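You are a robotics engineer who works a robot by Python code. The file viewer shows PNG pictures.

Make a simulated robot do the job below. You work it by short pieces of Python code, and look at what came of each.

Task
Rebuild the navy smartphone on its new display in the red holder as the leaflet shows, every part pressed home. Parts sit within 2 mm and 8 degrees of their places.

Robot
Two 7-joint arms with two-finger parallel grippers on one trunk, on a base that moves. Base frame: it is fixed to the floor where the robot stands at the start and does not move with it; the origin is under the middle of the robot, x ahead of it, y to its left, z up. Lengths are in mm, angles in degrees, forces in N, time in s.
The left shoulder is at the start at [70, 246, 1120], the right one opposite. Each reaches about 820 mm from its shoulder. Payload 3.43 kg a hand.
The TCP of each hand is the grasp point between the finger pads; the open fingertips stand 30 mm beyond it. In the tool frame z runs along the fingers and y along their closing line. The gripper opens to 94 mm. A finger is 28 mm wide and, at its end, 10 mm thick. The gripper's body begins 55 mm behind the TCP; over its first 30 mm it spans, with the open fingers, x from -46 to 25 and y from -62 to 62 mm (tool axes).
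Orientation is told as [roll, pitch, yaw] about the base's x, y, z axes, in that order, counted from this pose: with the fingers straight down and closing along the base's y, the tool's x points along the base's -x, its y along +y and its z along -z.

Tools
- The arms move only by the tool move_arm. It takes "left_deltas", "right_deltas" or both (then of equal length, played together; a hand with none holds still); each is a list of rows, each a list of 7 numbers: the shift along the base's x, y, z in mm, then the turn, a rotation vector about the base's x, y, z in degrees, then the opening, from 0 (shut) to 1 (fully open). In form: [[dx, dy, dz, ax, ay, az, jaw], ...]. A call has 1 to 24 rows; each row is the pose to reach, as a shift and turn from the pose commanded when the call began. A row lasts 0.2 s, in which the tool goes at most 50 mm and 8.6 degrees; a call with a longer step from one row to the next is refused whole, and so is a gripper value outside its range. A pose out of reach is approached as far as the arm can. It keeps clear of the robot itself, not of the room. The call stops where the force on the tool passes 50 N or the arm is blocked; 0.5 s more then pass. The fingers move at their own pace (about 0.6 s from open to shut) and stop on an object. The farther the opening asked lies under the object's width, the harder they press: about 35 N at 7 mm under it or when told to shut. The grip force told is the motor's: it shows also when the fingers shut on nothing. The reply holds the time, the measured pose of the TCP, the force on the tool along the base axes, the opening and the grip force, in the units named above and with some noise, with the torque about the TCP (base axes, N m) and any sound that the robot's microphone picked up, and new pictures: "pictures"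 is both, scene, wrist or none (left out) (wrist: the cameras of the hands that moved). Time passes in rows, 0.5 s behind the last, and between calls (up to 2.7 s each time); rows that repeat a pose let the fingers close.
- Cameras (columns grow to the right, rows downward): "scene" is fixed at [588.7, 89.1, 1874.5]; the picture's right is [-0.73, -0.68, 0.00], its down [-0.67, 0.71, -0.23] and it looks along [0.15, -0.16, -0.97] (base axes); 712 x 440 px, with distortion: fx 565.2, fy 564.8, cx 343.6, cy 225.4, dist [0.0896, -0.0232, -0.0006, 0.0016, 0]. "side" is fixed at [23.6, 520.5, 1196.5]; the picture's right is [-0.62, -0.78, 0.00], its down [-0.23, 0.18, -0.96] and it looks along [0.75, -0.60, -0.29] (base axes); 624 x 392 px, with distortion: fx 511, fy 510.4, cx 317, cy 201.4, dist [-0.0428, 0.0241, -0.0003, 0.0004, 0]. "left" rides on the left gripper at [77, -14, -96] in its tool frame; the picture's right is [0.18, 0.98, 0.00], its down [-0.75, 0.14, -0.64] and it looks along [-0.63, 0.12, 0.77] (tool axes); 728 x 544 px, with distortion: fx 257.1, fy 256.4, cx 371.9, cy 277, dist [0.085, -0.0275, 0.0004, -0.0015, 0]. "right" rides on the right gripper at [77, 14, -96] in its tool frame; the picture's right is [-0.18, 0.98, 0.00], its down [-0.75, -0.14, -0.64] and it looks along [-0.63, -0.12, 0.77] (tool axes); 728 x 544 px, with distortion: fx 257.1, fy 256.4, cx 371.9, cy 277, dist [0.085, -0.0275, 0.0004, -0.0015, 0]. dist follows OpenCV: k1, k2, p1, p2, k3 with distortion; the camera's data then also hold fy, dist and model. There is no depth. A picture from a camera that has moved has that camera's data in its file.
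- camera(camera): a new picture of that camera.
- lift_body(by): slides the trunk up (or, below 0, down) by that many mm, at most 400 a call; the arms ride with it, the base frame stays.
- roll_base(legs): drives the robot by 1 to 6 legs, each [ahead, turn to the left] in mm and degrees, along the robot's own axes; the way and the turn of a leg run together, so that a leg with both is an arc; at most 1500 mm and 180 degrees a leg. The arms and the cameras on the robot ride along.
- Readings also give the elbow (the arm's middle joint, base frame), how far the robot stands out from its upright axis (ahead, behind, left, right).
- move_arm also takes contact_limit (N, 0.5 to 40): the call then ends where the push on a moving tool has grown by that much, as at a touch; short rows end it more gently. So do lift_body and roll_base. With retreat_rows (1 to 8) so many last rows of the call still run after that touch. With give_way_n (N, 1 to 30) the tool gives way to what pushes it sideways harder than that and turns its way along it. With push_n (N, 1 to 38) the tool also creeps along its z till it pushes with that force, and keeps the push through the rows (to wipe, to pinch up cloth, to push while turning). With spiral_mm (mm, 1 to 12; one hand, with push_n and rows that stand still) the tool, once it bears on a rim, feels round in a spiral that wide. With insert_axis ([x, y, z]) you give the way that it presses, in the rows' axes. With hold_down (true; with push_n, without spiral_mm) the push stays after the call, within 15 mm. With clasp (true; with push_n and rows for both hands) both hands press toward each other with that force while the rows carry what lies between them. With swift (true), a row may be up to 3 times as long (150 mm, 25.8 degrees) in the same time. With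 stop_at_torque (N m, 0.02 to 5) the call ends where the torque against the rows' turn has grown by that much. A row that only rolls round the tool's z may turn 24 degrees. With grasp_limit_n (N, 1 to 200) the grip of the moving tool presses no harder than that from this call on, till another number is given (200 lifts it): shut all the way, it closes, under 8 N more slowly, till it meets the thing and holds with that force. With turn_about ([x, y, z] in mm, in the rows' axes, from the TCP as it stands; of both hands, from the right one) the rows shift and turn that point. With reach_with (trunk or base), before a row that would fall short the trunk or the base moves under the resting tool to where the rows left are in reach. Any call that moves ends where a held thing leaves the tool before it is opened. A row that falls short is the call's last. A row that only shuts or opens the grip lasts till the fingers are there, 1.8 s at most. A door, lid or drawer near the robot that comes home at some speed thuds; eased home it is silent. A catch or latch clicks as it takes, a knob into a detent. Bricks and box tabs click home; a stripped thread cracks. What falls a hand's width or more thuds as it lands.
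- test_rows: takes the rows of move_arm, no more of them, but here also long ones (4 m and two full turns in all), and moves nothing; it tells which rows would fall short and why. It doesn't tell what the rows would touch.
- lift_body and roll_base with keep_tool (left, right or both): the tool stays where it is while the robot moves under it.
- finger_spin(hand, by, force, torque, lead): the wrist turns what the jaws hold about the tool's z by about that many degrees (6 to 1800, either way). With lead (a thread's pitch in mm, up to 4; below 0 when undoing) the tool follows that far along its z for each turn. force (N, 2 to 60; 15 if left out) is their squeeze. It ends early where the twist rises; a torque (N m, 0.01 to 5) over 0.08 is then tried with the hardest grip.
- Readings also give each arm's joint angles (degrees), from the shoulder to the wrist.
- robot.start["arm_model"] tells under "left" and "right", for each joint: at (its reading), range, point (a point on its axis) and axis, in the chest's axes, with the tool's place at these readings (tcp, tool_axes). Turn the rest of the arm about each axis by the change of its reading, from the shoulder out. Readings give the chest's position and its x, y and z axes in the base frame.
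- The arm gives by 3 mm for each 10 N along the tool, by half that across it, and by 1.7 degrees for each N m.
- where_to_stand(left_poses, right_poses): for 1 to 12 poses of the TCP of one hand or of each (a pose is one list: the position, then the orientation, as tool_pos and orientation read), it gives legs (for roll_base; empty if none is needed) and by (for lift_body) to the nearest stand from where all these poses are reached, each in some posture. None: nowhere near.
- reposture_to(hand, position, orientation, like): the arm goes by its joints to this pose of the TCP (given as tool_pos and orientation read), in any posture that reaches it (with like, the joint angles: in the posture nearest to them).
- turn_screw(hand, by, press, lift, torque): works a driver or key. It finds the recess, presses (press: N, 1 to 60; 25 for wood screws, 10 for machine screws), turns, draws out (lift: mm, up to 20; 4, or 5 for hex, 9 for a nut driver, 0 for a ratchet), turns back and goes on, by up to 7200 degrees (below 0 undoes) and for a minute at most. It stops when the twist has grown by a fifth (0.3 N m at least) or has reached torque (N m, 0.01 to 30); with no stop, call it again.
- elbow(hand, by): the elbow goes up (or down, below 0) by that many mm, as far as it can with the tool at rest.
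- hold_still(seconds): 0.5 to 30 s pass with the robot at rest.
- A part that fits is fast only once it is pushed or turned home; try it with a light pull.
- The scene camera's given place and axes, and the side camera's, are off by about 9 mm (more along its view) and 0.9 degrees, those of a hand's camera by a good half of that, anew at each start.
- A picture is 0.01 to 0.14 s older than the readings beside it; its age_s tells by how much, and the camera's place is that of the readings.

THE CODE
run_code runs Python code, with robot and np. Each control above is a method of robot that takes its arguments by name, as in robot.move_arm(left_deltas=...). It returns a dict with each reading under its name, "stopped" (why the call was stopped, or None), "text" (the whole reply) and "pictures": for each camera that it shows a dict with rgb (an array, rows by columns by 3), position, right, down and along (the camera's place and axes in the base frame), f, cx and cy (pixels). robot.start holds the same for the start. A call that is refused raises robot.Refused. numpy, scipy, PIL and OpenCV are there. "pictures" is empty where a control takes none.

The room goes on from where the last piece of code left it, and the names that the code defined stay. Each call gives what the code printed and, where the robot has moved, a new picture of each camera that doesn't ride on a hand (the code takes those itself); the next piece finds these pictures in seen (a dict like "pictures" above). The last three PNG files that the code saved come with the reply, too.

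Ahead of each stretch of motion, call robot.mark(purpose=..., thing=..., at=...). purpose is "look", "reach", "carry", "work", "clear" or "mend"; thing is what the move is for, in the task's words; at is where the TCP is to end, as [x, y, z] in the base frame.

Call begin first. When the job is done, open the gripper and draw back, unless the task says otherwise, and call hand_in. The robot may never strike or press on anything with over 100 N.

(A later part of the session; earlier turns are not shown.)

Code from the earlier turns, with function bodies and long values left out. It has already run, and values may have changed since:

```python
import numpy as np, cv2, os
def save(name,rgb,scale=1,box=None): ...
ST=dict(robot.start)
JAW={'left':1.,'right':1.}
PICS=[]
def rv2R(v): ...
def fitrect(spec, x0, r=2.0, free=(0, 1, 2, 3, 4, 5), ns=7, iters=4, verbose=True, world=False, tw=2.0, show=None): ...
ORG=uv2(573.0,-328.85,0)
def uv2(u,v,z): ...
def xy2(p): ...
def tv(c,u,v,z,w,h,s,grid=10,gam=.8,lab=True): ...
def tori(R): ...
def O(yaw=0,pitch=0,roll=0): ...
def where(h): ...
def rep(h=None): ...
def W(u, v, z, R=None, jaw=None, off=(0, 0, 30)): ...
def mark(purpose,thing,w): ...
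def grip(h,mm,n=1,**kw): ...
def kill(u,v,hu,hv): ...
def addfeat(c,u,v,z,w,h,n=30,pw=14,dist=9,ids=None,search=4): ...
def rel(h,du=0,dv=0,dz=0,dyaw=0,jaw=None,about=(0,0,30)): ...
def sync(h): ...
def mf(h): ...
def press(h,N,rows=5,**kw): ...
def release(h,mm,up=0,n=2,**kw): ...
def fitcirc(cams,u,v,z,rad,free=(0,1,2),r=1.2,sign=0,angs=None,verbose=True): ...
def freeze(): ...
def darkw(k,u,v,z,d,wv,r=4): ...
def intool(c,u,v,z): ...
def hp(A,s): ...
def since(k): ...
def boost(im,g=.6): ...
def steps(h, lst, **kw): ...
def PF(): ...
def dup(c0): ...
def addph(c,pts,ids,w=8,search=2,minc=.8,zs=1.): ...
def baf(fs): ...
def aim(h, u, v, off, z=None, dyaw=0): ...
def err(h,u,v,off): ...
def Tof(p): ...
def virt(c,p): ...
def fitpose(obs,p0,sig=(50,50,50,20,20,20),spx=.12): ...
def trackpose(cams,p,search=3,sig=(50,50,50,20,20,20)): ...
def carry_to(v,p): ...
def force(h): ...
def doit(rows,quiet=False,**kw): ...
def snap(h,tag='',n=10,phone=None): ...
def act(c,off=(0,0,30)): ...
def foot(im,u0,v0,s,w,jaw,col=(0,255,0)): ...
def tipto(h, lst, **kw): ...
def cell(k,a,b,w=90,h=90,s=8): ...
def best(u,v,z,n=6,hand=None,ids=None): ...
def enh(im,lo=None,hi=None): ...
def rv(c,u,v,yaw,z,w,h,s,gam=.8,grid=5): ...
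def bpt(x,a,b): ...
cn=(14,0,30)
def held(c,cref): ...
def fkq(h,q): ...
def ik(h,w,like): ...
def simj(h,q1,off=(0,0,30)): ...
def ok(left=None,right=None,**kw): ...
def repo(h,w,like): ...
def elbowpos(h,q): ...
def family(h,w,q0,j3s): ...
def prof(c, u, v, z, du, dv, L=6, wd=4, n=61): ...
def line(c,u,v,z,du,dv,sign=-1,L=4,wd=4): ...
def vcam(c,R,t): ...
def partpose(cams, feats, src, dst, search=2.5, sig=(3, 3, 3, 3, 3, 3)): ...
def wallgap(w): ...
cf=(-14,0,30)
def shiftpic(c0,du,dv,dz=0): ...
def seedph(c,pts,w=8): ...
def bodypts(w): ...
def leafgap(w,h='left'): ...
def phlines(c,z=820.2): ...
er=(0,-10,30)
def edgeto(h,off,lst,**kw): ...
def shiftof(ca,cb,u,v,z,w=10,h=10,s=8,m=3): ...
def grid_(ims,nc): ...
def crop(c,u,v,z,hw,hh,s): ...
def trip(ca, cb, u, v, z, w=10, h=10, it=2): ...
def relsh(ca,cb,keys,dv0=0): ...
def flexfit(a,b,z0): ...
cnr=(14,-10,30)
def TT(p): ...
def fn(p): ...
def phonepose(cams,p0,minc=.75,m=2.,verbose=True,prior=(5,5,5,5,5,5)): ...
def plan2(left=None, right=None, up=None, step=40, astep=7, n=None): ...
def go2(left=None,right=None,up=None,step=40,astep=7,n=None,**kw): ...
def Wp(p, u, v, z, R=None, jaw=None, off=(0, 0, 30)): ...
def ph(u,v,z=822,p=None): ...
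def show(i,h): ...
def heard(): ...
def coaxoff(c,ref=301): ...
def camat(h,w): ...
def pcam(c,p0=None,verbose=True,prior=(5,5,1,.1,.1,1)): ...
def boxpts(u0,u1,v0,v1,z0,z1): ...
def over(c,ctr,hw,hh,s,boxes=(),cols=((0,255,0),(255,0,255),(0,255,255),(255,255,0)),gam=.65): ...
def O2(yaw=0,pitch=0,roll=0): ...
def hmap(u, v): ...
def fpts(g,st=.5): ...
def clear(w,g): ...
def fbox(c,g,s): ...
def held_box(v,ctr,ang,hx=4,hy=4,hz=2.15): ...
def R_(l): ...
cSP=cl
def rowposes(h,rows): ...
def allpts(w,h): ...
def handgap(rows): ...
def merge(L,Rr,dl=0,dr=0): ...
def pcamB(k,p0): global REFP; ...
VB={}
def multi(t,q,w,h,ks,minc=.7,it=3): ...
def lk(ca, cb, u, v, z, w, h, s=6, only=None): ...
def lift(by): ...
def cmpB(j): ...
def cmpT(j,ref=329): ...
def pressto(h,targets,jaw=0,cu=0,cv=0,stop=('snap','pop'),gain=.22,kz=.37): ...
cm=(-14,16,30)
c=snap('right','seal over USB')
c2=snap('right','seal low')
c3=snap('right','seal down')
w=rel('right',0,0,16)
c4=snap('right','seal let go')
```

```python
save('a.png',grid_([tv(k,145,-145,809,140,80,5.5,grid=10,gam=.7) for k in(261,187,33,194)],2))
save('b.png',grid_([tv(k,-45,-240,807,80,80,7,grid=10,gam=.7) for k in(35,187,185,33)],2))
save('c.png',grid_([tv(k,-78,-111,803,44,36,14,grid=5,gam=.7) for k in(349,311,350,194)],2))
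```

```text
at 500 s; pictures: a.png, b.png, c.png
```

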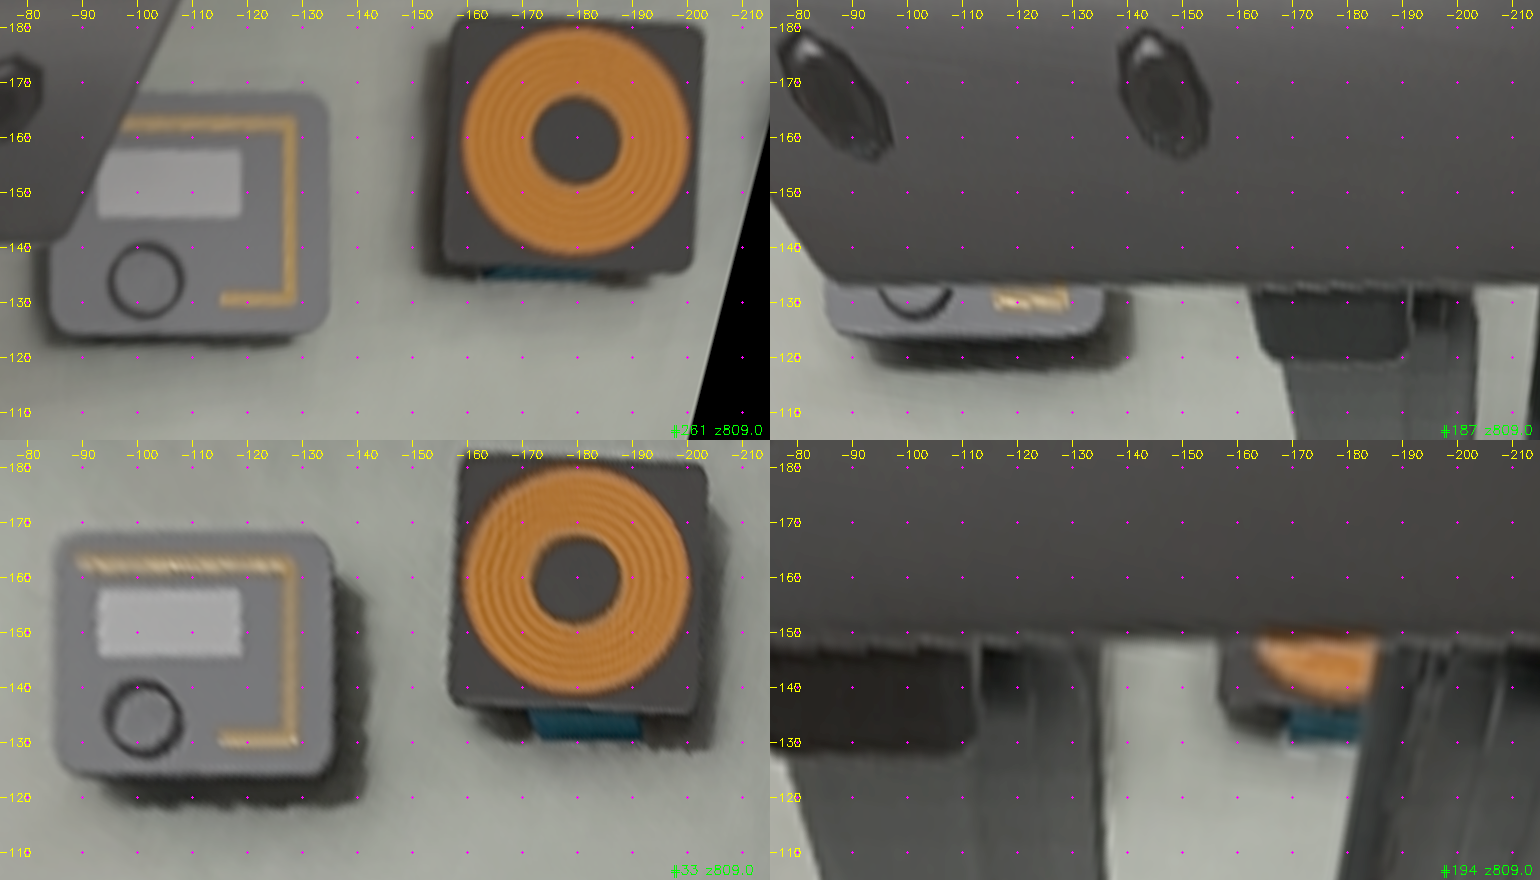

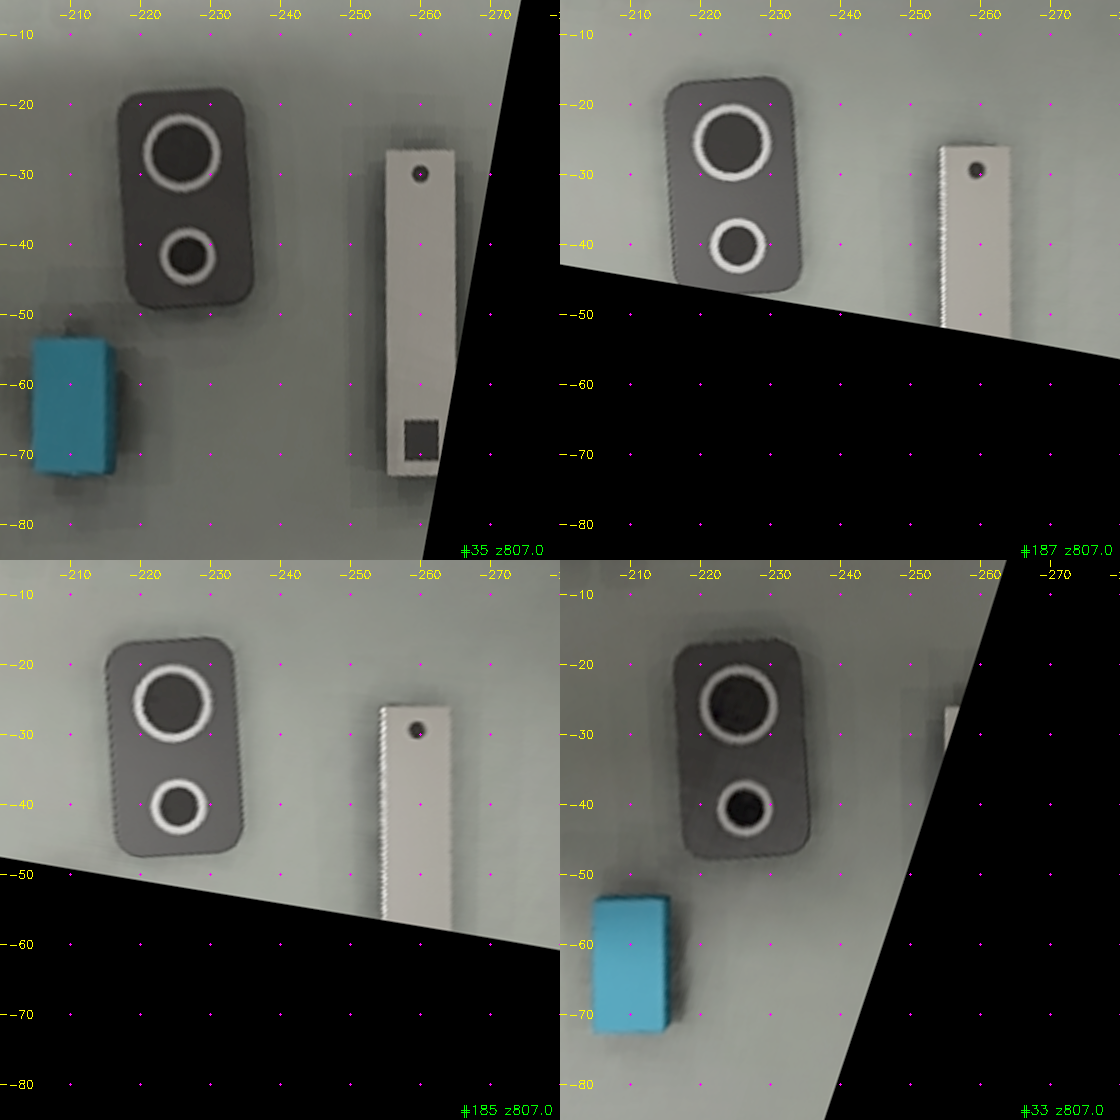

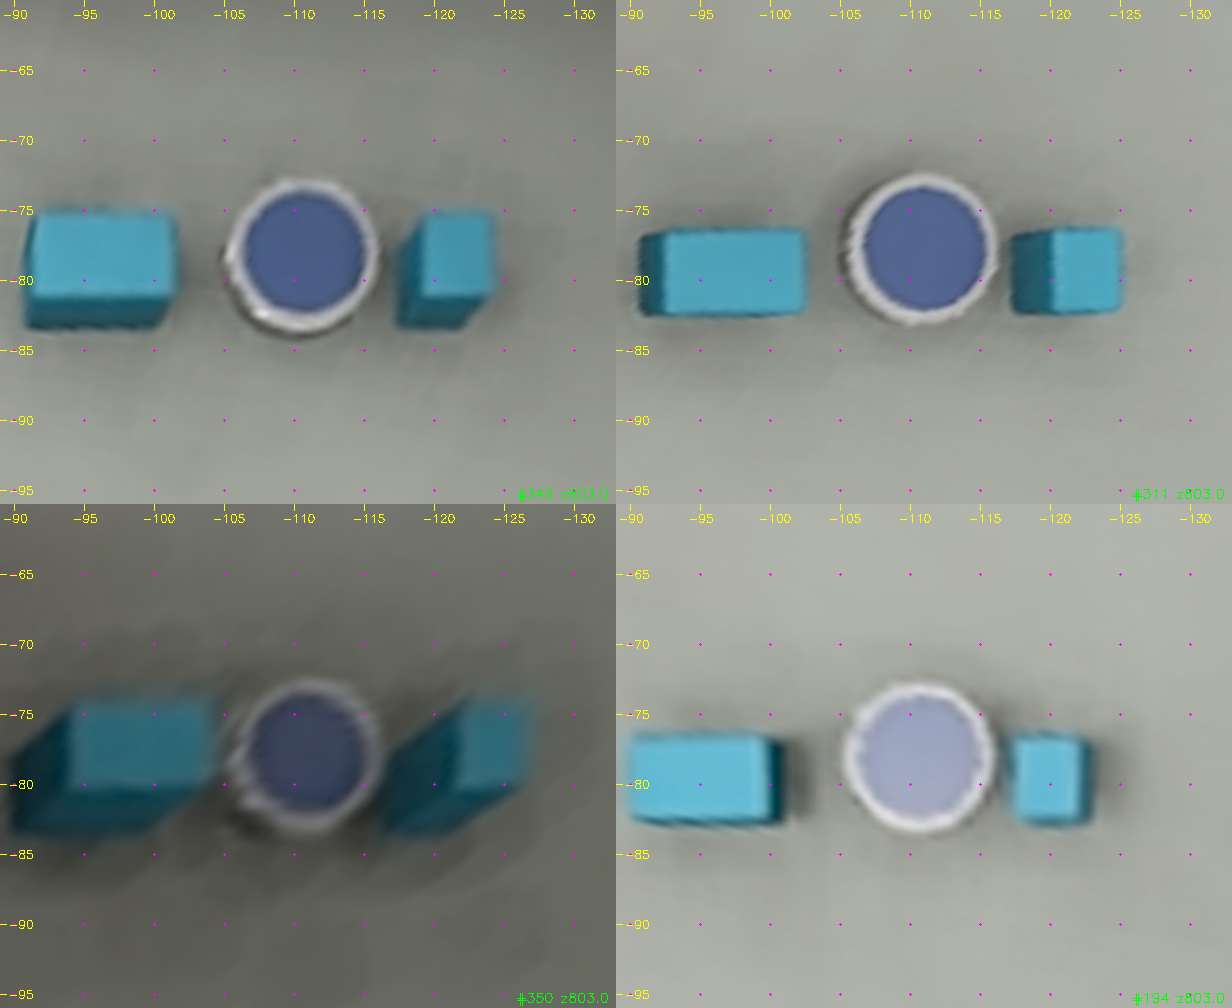

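```python
cl=snap('left','speaker held')
hl=held(cl,cSP)
def ringfit(cc,x0): return fitrect([(cc,'T',-5,5,0),(cc,'L',-2.5,2.5,0),(cc,'R',0,3,0),(cc,'B',0,5,0)],x0,r=1.,free=(0,1,2,3,4))
xa=ringfit(cSP,[172.1,33.4,-24.5,5.2,8.7,805.2]); xb=ringfit(hl,xa); xc=ringfit(PICS[265],xa); xd=ringfit(PICS[319],xa)
SP=intool(cSP,xb[0],xb[1],805.2); print('speaker in tool',SP.round(2),'hand yaw',tori(cSP['R']))
print('cover',trip(PICS[33],PICS[261],150,-112,809,26,16),trip(PICS[33],PICS[261],134,-101,809,16,16),'coil',trip(PICS[33],PICS[261],159.5,-180,809,24,24))
xcov=fitrect([(33,'T',-18,18,0),(33,'L',-15,15,0),(261,'R',-15,15,0),(261,'T',-18,8,0),(33,'B',-18,18,0)],[146.3,-110,0,21.7,25.2,809],r=1.5,free=(0,1,2,3,4))
save('a.png',np.hstack([rv(cSP,171.7,33.7,-24.5,805.2,36,26,18),rv(hl,171.7,33.7,-24.5,805.2,36,26,18)]))
Rsp=rv2R(9.5*(uv2(0,1,0)-ORG))@O(-90); print(tori(Rsp),xy2(Rsp@[0,0,-100]+ORG))
wl=W(-68.8,-19.8,833,Rsp,0,SP); wr=W(146.3,-110.3,822,O(0),60)
L=plan2(left=[W(-62,5,850,Rsp,0,SP),W(-68,-18,841,Rsp,0,SP),wl])['left_deltas']
Rr=plan2(right=[W(40,-70,848,O(0,-5),40),W(140,-108,836,O(0),60),wr],up={'right':6})['right_deltas'][1:]
rows=merge(L,Rr,4,0); print(handgap(rows),robot.test_rows(**rows)['text'],[leafgap(w,'right')[0] for w in rowposes('right',rows)])
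```

```text
pic 354 left speaker held table feat 34 med 0.10 d [ 0.89 -0.02 -0.99] [-0.01  0.06  0.01] vs est [ 0.35  0.09 -0.23]
   tip [-20.03 165.84 871.85] ori [  0.14   0.11 -89.96]
   cmd tip [-20.15 165.79 871.91] ori [  0.08   0.07 -89.97] g 0.73
u 171.99 v 33.33 yaw -24.04 L 10.18 W 17.38 z 805.20 | 322T 0.00~0.02 322L -0.02~0.04 322R -0.00~0.03 322B 0.01~0.04
u 171.99 v 33.36 yaw -24.59 L 10.14 W 17.41 z 805.20 | 354T 0.00~0.05 354L 0.00~0.07 354R 0.01~0.02 354B -0.02~0.27
u 171.54 v 33.44 yaw -24.50 L 10.39 W 17.35 z 805.20 | 265T 0.01~0.02 265L -0.01~0.02 265R 0.01~0.04 265B 0.00~0.02
u 172.19 v 32.90 yaw -24.73 L 10.37 W 17.40 z 805.20 | 319T -0.00~0.02 319L 0.02~0.03 319R 0.03~0.06 319B 0.01~0.02
speaker in tool [-0.52  0.06 27.48] hand yaw [   0.13    0.09 -114.54]
cover ([149.62, -112.13, 809.1], 0.99, 0.1) ([133.53, -101.26, 809.25], 0.87, 0.1) coil ([159.3, -180.02, 809.03], 0.99, 0.1)
u 146.39 v -109.86 yaw -0.08 L 43.98 W 50.39 z 809.00 | 33T 0.05~0.09 33L -0.01~0.06 261R 0.02~0.07 261T -0.01~0.12 33B 0.02~0.16
[ -9.5  -0.  -90. ] [16.5   0.   98.63]
[54, 54, 61, 81, 93, 85, 65, 71, 54, 43, 42] every row is in reach [271.7, 272.2, 263.1, 237.2, 208.1, 179.0, 142.9, 106.5, 74.7, 64.7, 64.7]
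at 500 s; pictures: scene, side, a.png
```

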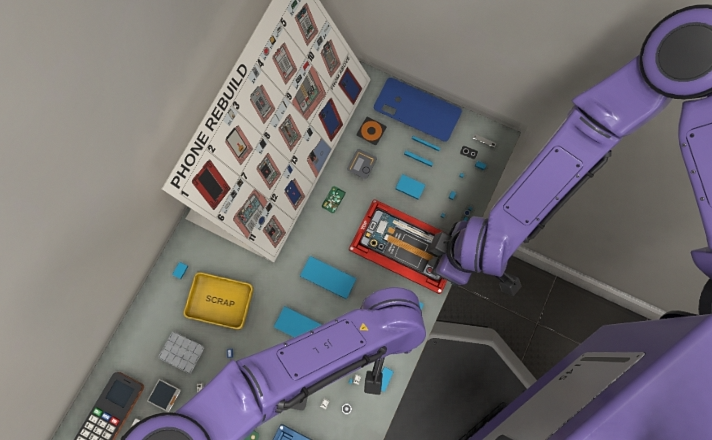

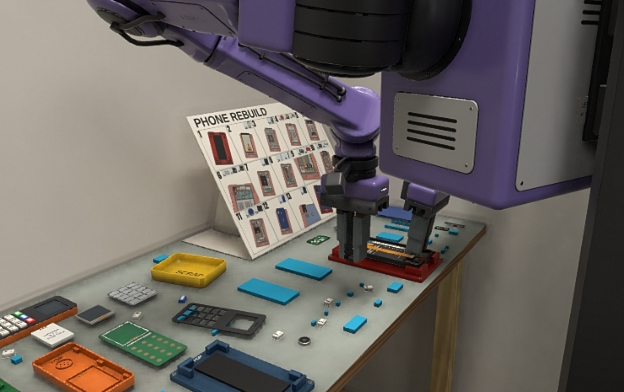

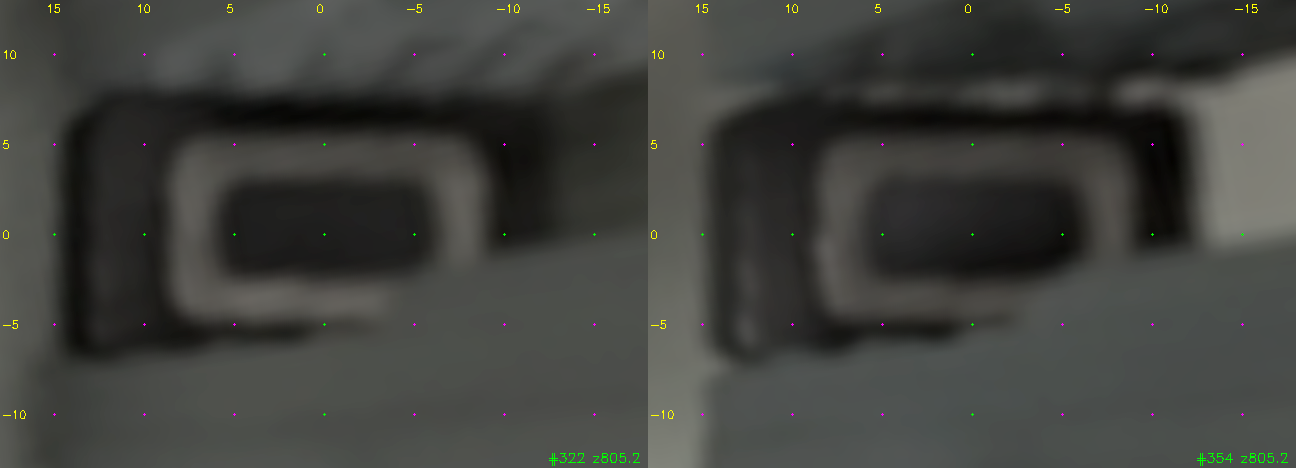

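```python
mark('carry','speaker',wl)
doit(rows)
cl=snap('left','speaker over frame'); c=snap('right','over cover')
print(act(cl,SP),act(c))
save('a.png',tv(cl,-68,-12,821.3,60,40,18,grid=2,gam=.55))
save('b.png',tv(c,146,-110,809,80,70,10,grid=5,gam=.6))
```

```text
left tip [-69.35 -18.86 830.64] ori [ -9.53  -0.01 -90.02] | read tip [-69.57 -17.93 830.91] F [ 0.1  0.5 -0.5] T [0.03 0.02 0.  ] open 14.7 grip 4.6 q [84, -4, 66, 85, -64, -73, 43] elb [83, 265, 1188]
  t 503.2 stopped: None chest z 1229.9 ["left joints allow a turn about the tool's z of: [220.0, -150.0]", "right joints allow a turn about the tool's z of: [180.0, -220.0]"]
right tip [ 146.02 -109.84  822.29] ori [ 0.02 -0.01  0.  ] | read tip [ 145.56 -108.98  822.8 ] F [ 0.3 -0.4  0.7] T [ 0.03 -0.02  0.01] open 59.9 grip 0.0 q [92, 14, 51, 66, -52, -66, 37] elb [-132, -175, 1218]
  t 503.2 stopped: None chest z 1229.9 ["left joints allow a turn about the tool's z of: [220.0, -150.0]", "right joints allow a turn about the tool's z of: [180.0, -220.0]"]
pic 355 left speaker over frame PHONE feat 8 med 0.25 d [ 0.02 -0.13  0.06] [ 0.    0.   -0.02] vs est [-0.09  0.54  0.16]
   tip [-69.56 -18.35 830.82] ori [ -9.75  -0.1  -90.17]
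   cmd tip [-69.46 -18.4  830.79] ori [ -9.59  -0.04 -90.07] g 0.87
pic 356 right over cover table feat 6 med 0.14 d [-0.46 -1.01 -0.24] [ 0.02  0.02 -0.06] vs est [-0.79 -0.47  0.18]
   tip [ 145.26 -110.21  822.47] ori [ 0.22 -0.07 -0.07]
   cmd tip [ 145.36 -110.21  822.45] ori [ 0.08 -0.03 -0.02] g 0.84
[-69.07 -18.87 833.3 ] [ 145.26 -110.21  822.47]
at 503 s; pictures: scene, side, a.png, b.png
```

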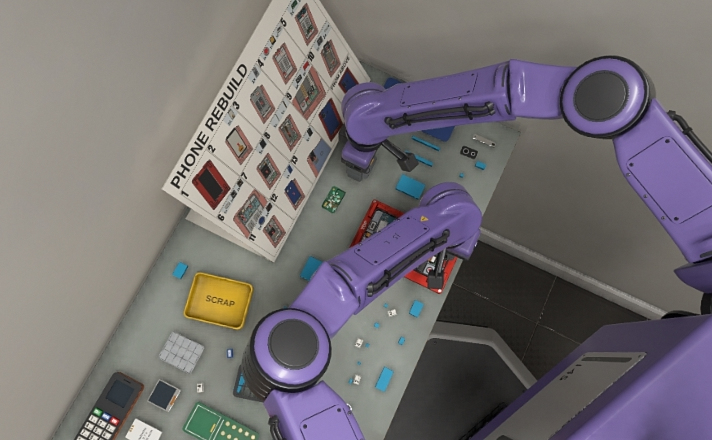

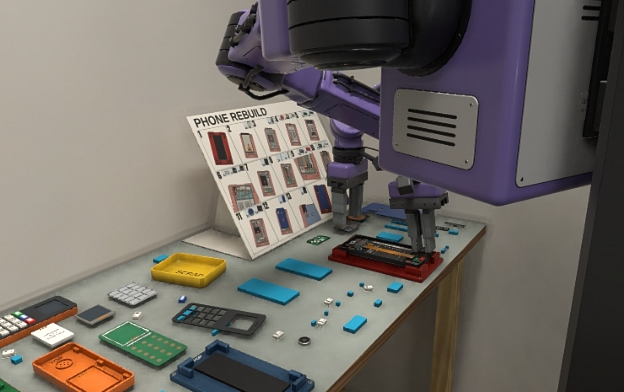

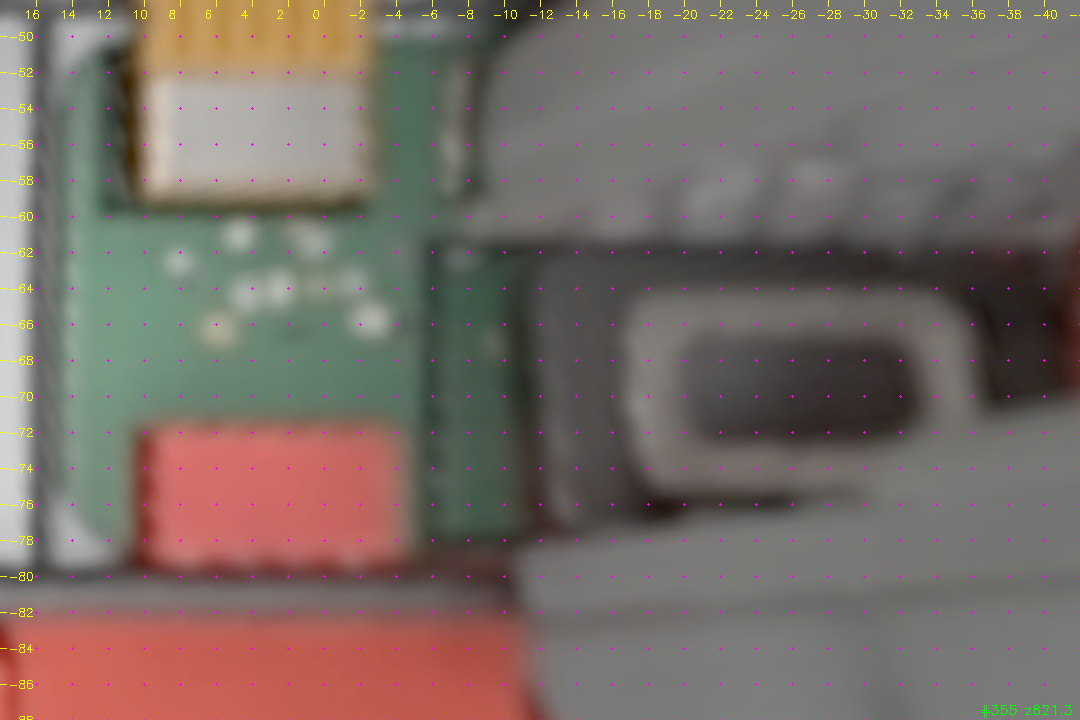

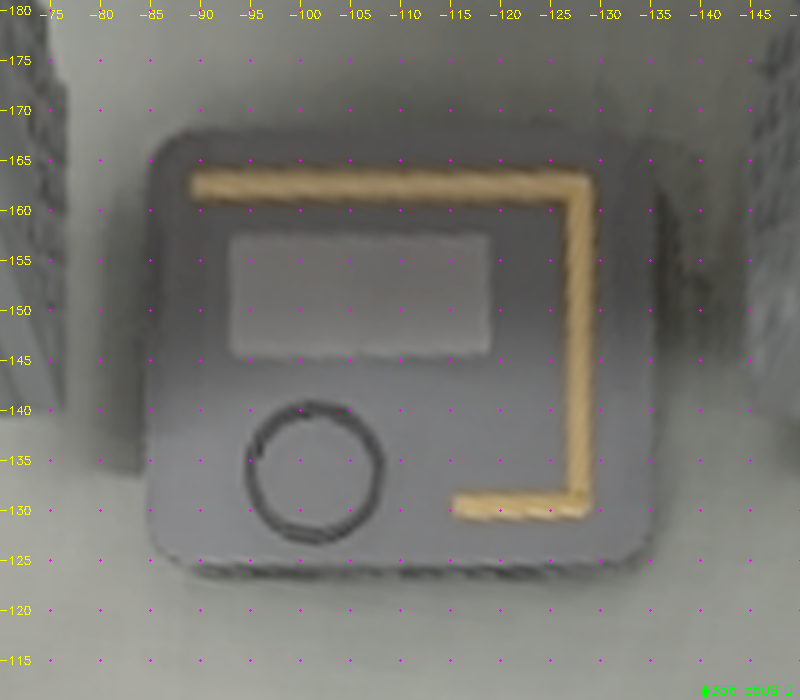

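```python
print(multi(335,(-62,-5.6,821.2),6,6,[318,320,312,310,311,265,249],minc=.6))
V=VB[335]
for z in(821.0,):
    l=line(V,-70,-5.5,z,0,1); r=line(V,-70,-33,z,0,1); t=line(V,-62,-20,z,1,0); b=line(V,-78.4,-20,z,1,0,L=2); print(z,l,r,t,b)
    print('left cam',line(cl,-70,-6,z,0,1,L=3),line(cl,-61.3,-7,z,1,0,L=2,wd=2))
print([shiftof(V,cl,*q) for q in((-65,2.9,820.5,13,8),(-58,26,821.8,8,8),(-55,6,823.7,14,8))])
print([shiftof(V,c4,*q) for q in((-65,2.9,820.5,11,7),(-65,-24,820.5,10,6))])
vl,pl=pcamB(cl,[.6,-.2,821.9,0,0,0]) if False else (None,None)
```

```text
([-61.92, -5.37, 820.71], [318, 320, 311, 249], 0.5)
821.0 (-70.0, -5.45) (-70.0, -32.91) (-61.98, -20.0) (-78.36, -20.0)
left cam (-70.0, -6.07) (-61.47, -7.0)
[[0.47, -0.92, 0.78], [0.64, -0.13, 0.88], [0.59, -1.17, 0.86]]
[[0.76, -0.68, 0.86], [0.64, -0.79, 0.89]]
at 503 s; pictures: none, as the robot has not moved
```

```python
xcov=fitrect([(c,'T',-18,18,0),(c,'L',-15,15,0),(c,'R',-15,15,0)],[146.3,-110,0,21.9,25.2,809.1],r=1.5,free=(0,1,2,4))
xr=fitcirc([c],133.8,-101.3,809.3,6.5,r=1.2)
dr=np.array([xcov[0],xcov[1]-.2,806.7])-act(c); dl=np.array([-69.0,-20.0,826.9])-act(cl,SP); print(dr,dl)
mark('carry','speaker',rel('left',*dl))
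fr=(.12,.35,.6,.8,.94,1,1,1)
doit(dict(left_deltas=R_([(dl[0],dl[1],dl[2]*f,0) for f in fr]),right_deltas=R_([(dr[0],dr[1],dr[2]*f,58) for f in fr]))); print(mf('left'),mf('right'))
cl=snap('left','speaker low'); c=snap('right','around cover')
print(act(cl,SP),act(c),[shiftof(V,cl,*q) for q in((-65,2.9,820.5,13,8),(-58,26,821.8,8,8))],line(cl,-70,-6,821,0,1,L=2))
xcov=fitrect([(c,'T',-18,18,0),(c,'L',-19,-14,0),(c,'R',-19,-14,0)],xcov,r=1.2,free=(0,1))
save('a.png',tv(cl,-68,-12,821.3,60,40,18,grid=2,gam=.55))
save('b.png',tv(c,146,-110,809,80,70,10,grid=5,gam=.6))
```

```text
u 146.86 v -109.88 yaw 0.25 L 43.80 W 50.78 z 809.10 | 356T 0.09~0.40 356L -0.01~0.20 356R 0.05~0.23
circle u 133.54 v -101.48 D 14.21 z 809.30 rms 0.08 n 24
[  1.6    0.14 -15.77] [ 0.07 -1.13 -6.4 ]
left tip [-69.41 -19.52 824.43] ori [ -9.61  -0.03 -90.06] | read tip [-69.59 -19.42 824.84] F [-1.1  0.9  1.1] T [ 0.01 -0.01  0.01] open 14.7 grip 4.6 q [83, -4, 65, 84, -65, -72, 42] elb [73, 265, 1184]
  t 504.8 stopped: None chest z 1229.9 ["left joints allow a turn about the tool's z of: [220.0, -150.0]", "right joints allow a turn about the tool's z of: [180.0, -210.0]"]
right tip [ 147.01 -110.02  806.71] ori [ 0.1  -0.04 -0.02] | read tip [ 147.45 -109.44  807.06] F [-0.2  0.4 -0.1] T [-0.02  0.02 -0.01] open 59.1 grip 0.2 q [90, 12, 51, 62, -52, -65, 36] elb [-127, -171, 1210]
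  t 504.8 stopped: None chest z 1229.9 ["left joints allow a turn about the tool's z of: [220.0, -150.0]", "right joints allow a turn about the tool's z of: [180.0, -210.0]"]
[-0.55  0.55  0.82] [0.14 0.36 0.01]
pic 357 left speaker low PHONE feat 7 med 0.22 d [-0.3  -0.11  0.05] [ 0.   -0.   -0.16] vs est [-0.42 -0.23  0.32]
   tip [-69.9  -19.75 824.76] ori [ -9.74  -0.04 -90.17]
   cmd tip [-69.63 -19.63 824.59] ori [ -9.65  -0.03 -90.09] g 0.47
pic 358 right around cover table feat 3 med 0.05 d [-0.52 -0.62 -0.47] [-0.01  0.   -0.  ] vs est [-0.06 -0.11 -0.49]
   tip [ 146.97 -110.08  806.22] ori [ 0.2  -0.07 -0.08]
   cmd tip [ 146.99 -110.05  806.48] ori [ 0.13 -0.05 -0.04] g 0.47
[-69.41 -20.27 827.23] [ 146.97 -110.08  806.22] [[0.46, -0.95, 0.79], [0.63, -0.11, 0.88]] (-70.0, -6.03)
u 147.09 v -109.32 yaw 0.25 L 43.80 W 50.78 z 809.10 | 358T 0.10~0.43 358L -0.26~0.21 358R -0.15~0.10
at 505 s; pictures: scene, side, a.png, b.png
```

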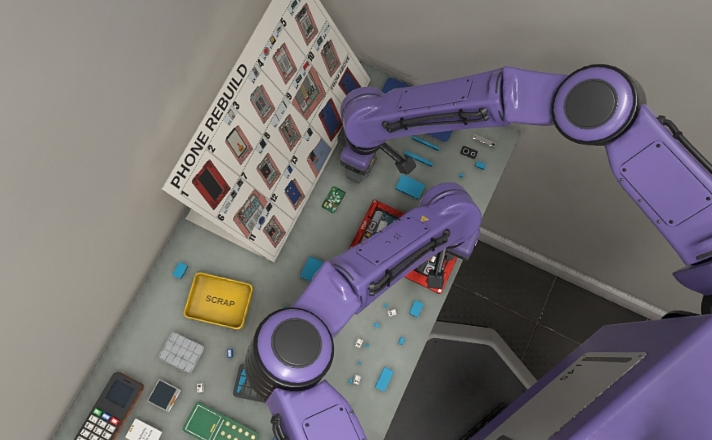

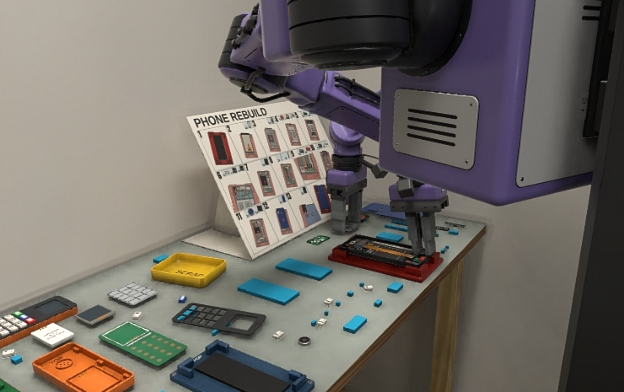

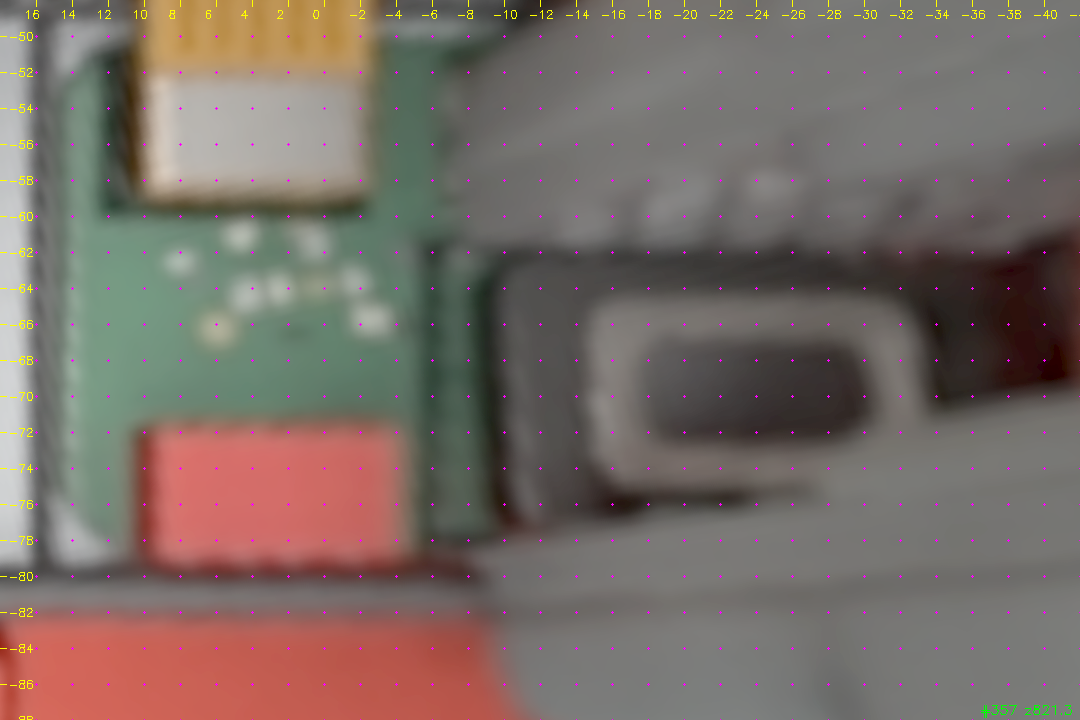

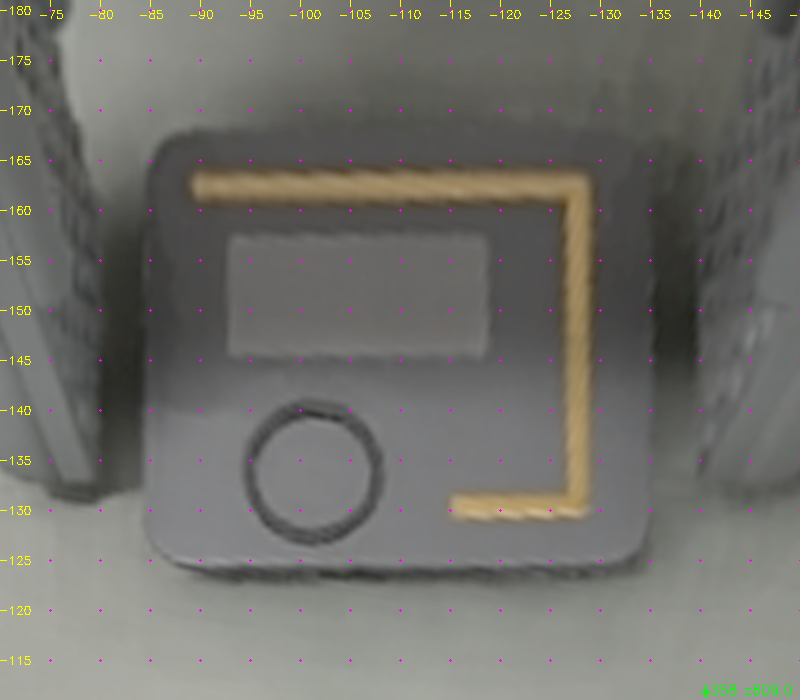

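```python
mark('clear','speaker',rel('left',.4,.35,10))
ll=R_([(.4,.35,.1,0),(.4,.35,.1,0),(.4,.35,.1,0),(.4,.35,.1,17.5),(.4,.35,.1,17.5),(.4,.35,.2,17.5),(.5,.35,2.5,17.5),(.8,.35,6,17.5),(1.1,.35,9,17.5),(1.3,.35,10,17.5)])
rr=R_([(0,0,.35,59)]*2+[(0,0,.35,0)]*8)
doit(dict(left_deltas=ll,right_deltas=rr))
cl=snap('left','speaker dropped'); c=snap('right','cover pinched'); cCV=c
print(act(cl),act(c),[shiftof(V,cl,*q) for q in((-65,2.9,820.5,13,8),(-58,26,821.8,8,8))])
save('a.png',np.hstack([tv(cl,-68,-15,z,50,30,16,grid=2,gam=.55) for z in(821,824.1)]))
save('b.png',tv(c,146,-110,809,80,70,10,grid=5,gam=.6))
```

```text
left tip [-68.35 -19.28 834.54] ori [ -9.67  -0.03 -90.09] | read tip [-68.66 -19.34 833.67] F [-0.2  0.1  0.2] T [-0.02  0.06  0.  ] open 17.7 grip 0.1 q [84, -4, 66, 85, -64, -73, 43] elb [79, 263, 1187]
  t 507.7 stopped: None chest z 1229.7 ["left joints allow a turn about the tool's z of: [220.0, -150.0]", "right joints allow a turn about the tool's z of: [180.0, -210.0]"]
right tip [ 147.   -110.02  806.83] ori [ 0.14 -0.05 -0.03] | read tip [ 147.27 -109.45  806.8 ] F [0.2 1.  0.2] T [-0.04 -0.02 -0.02] open 50.3 grip 9.4 q [90, 12, 51, 62, -52, -65, 36] elb [-127, -171, 1210]
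  t 507.7 stopped: None chest z 1229.7 ["left joints allow a turn about the tool's z of: [220.0, -150.0]", "right joints allow a turn about the tool's z of: [180.0, -210.0]"]
pic 359 left speaker dropped PHONE feat 7 med 0.14 d [ 0.81 -0.   -0.02] [-0.    0.    0.05] vs est [ 0.4  -0.58 -0.85]
   tip [-68.02 -19.88 833.7 ] ori [ -9.8   -0.06 -90.01]
   cmd tip [-68.24 -19.48 834.26] ori [ -9.71  -0.04 -90.06] g 0.33
pic 360 FEW FEATURES 2
   tip [ 147.37 -109.5   806.46] ori [ 0.22 -0.04 -0.03]
   cmd tip [ 147.12 -109.85  806.71] ori [ 0.17 -0.05 -0.03] g 0.33
[-68.02 -19.88 833.7 ] [ 147.37 -109.5   806.46] [[0.46, -0.98, 0.8], [0.63, -0.11, 0.87]]
at 508 s; pictures: scene, side, a.png, b.png
```

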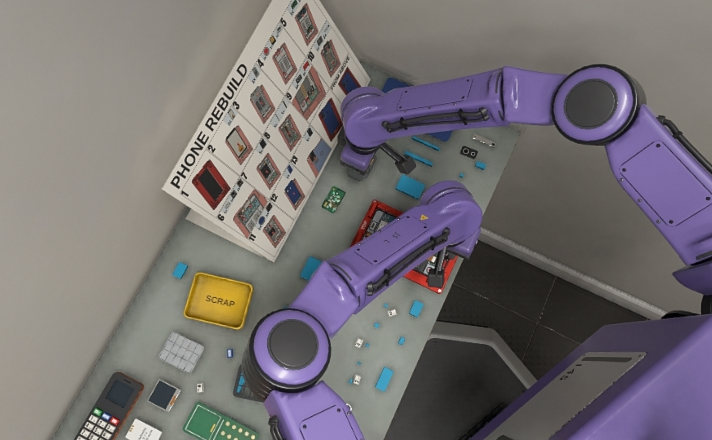

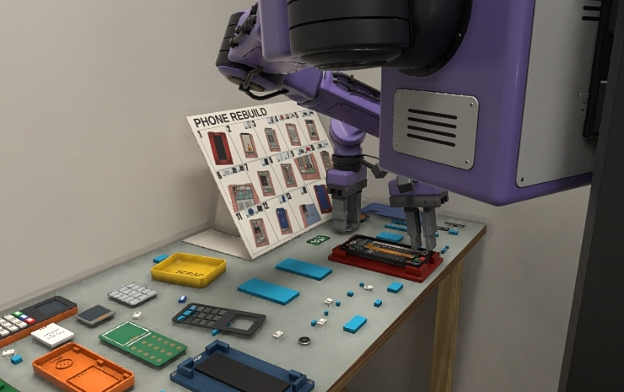

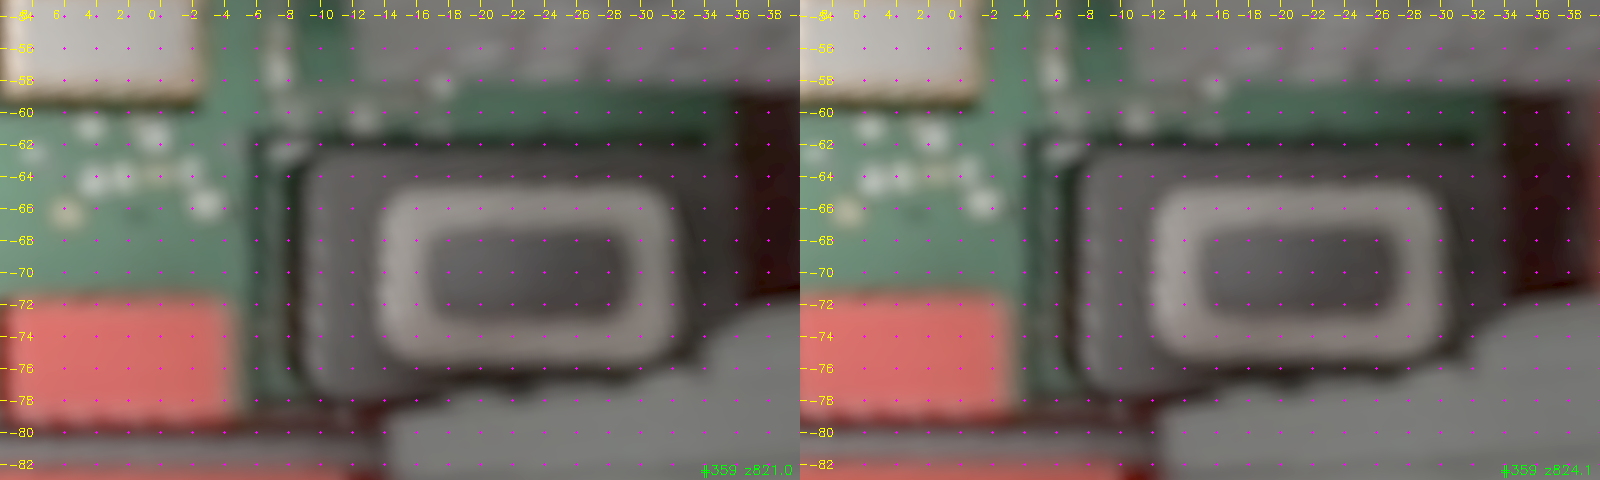

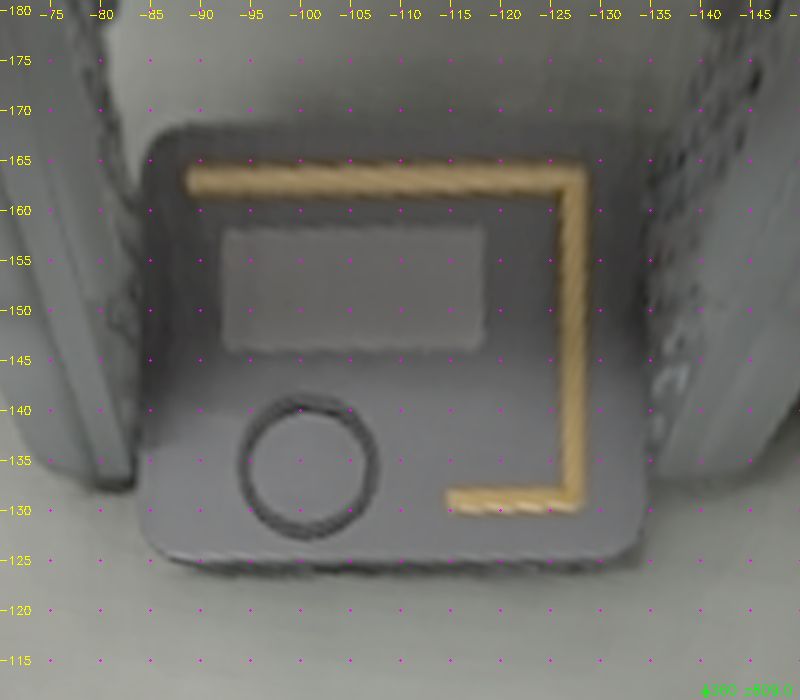

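```python
print(cn,cf,cnr,er,cm,SP); print(JAW); rep()
```

```text
(14, 0, 30) (-14, 0, 30) (14, -10, 30) (0, -10, 30) (-14, 16, 30) [-0.52  0.06 27.48]
{'left': 0.18617021276595744, 'right': 0.0}
left tip [-68.24 -19.48 834.26] ori [ -9.71  -0.04 -90.06] | read tip [-68.66 -19.34 833.67] F [-0.2  0.1  0.2] T [-0.02  0.06  0.  ] open 17.7 grip 0.1 q [84, -4, 66, 85, -64, -73, 43] elb [79, 263, 1187]
right tip [ 147.12 -109.85  806.71] ori [ 0.17 -0.05 -0.03] | read tip [ 147.27 -109.45  806.8 ] F [0.2 1.  0.2] T [-0.04 -0.02 -0.02] open 50.3 grip 9.4 q [90, 12, 51, 62, -52, -65, 36] elb [-127, -171, 1210]
  t 507.7 stopped: None chest z 1229.7 ["left joints allow a turn about the tool's z of: [220.0, -150.0]", "right joints allow a turn about the tool's z of: [180.0, -210.0]"]
at 508 s; pictures: none, as the robot has not moved
```

```python
c=snap('left','speaker look')
print(c['id'])
save('a.png',np.hstack([tv(c,-62,-10,824.1,70,50,12),]))
save('b.png',c['rgb'],2)
ims=[cell(10,a,102,84,84,7) for a in (-157,-75)]+[cell(11,5,102,84,84,7)]
ims2=[cell(9,a,17,84,84,7) for a in (5,85,165)]
save('c.png',grid_(ims2+ims,3))
```

```text
pic 361 left speaker look PHONE feat 7 med 0.14 d [ 0.81 -0.   -0.02] [-0.    0.    0.05] vs est [ 0.27 -0.39 -0.57]
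   tip [-68.01 -19.88 833.7 ] ori [ -9.8   -0.06 -90.01]
   cmd tip [-68.19 -19.58 834.12] ori [ -9.74  -0.04 -90.05] g 0.25
361
at 508 s; pictures: a.png, b.png, c.png
```

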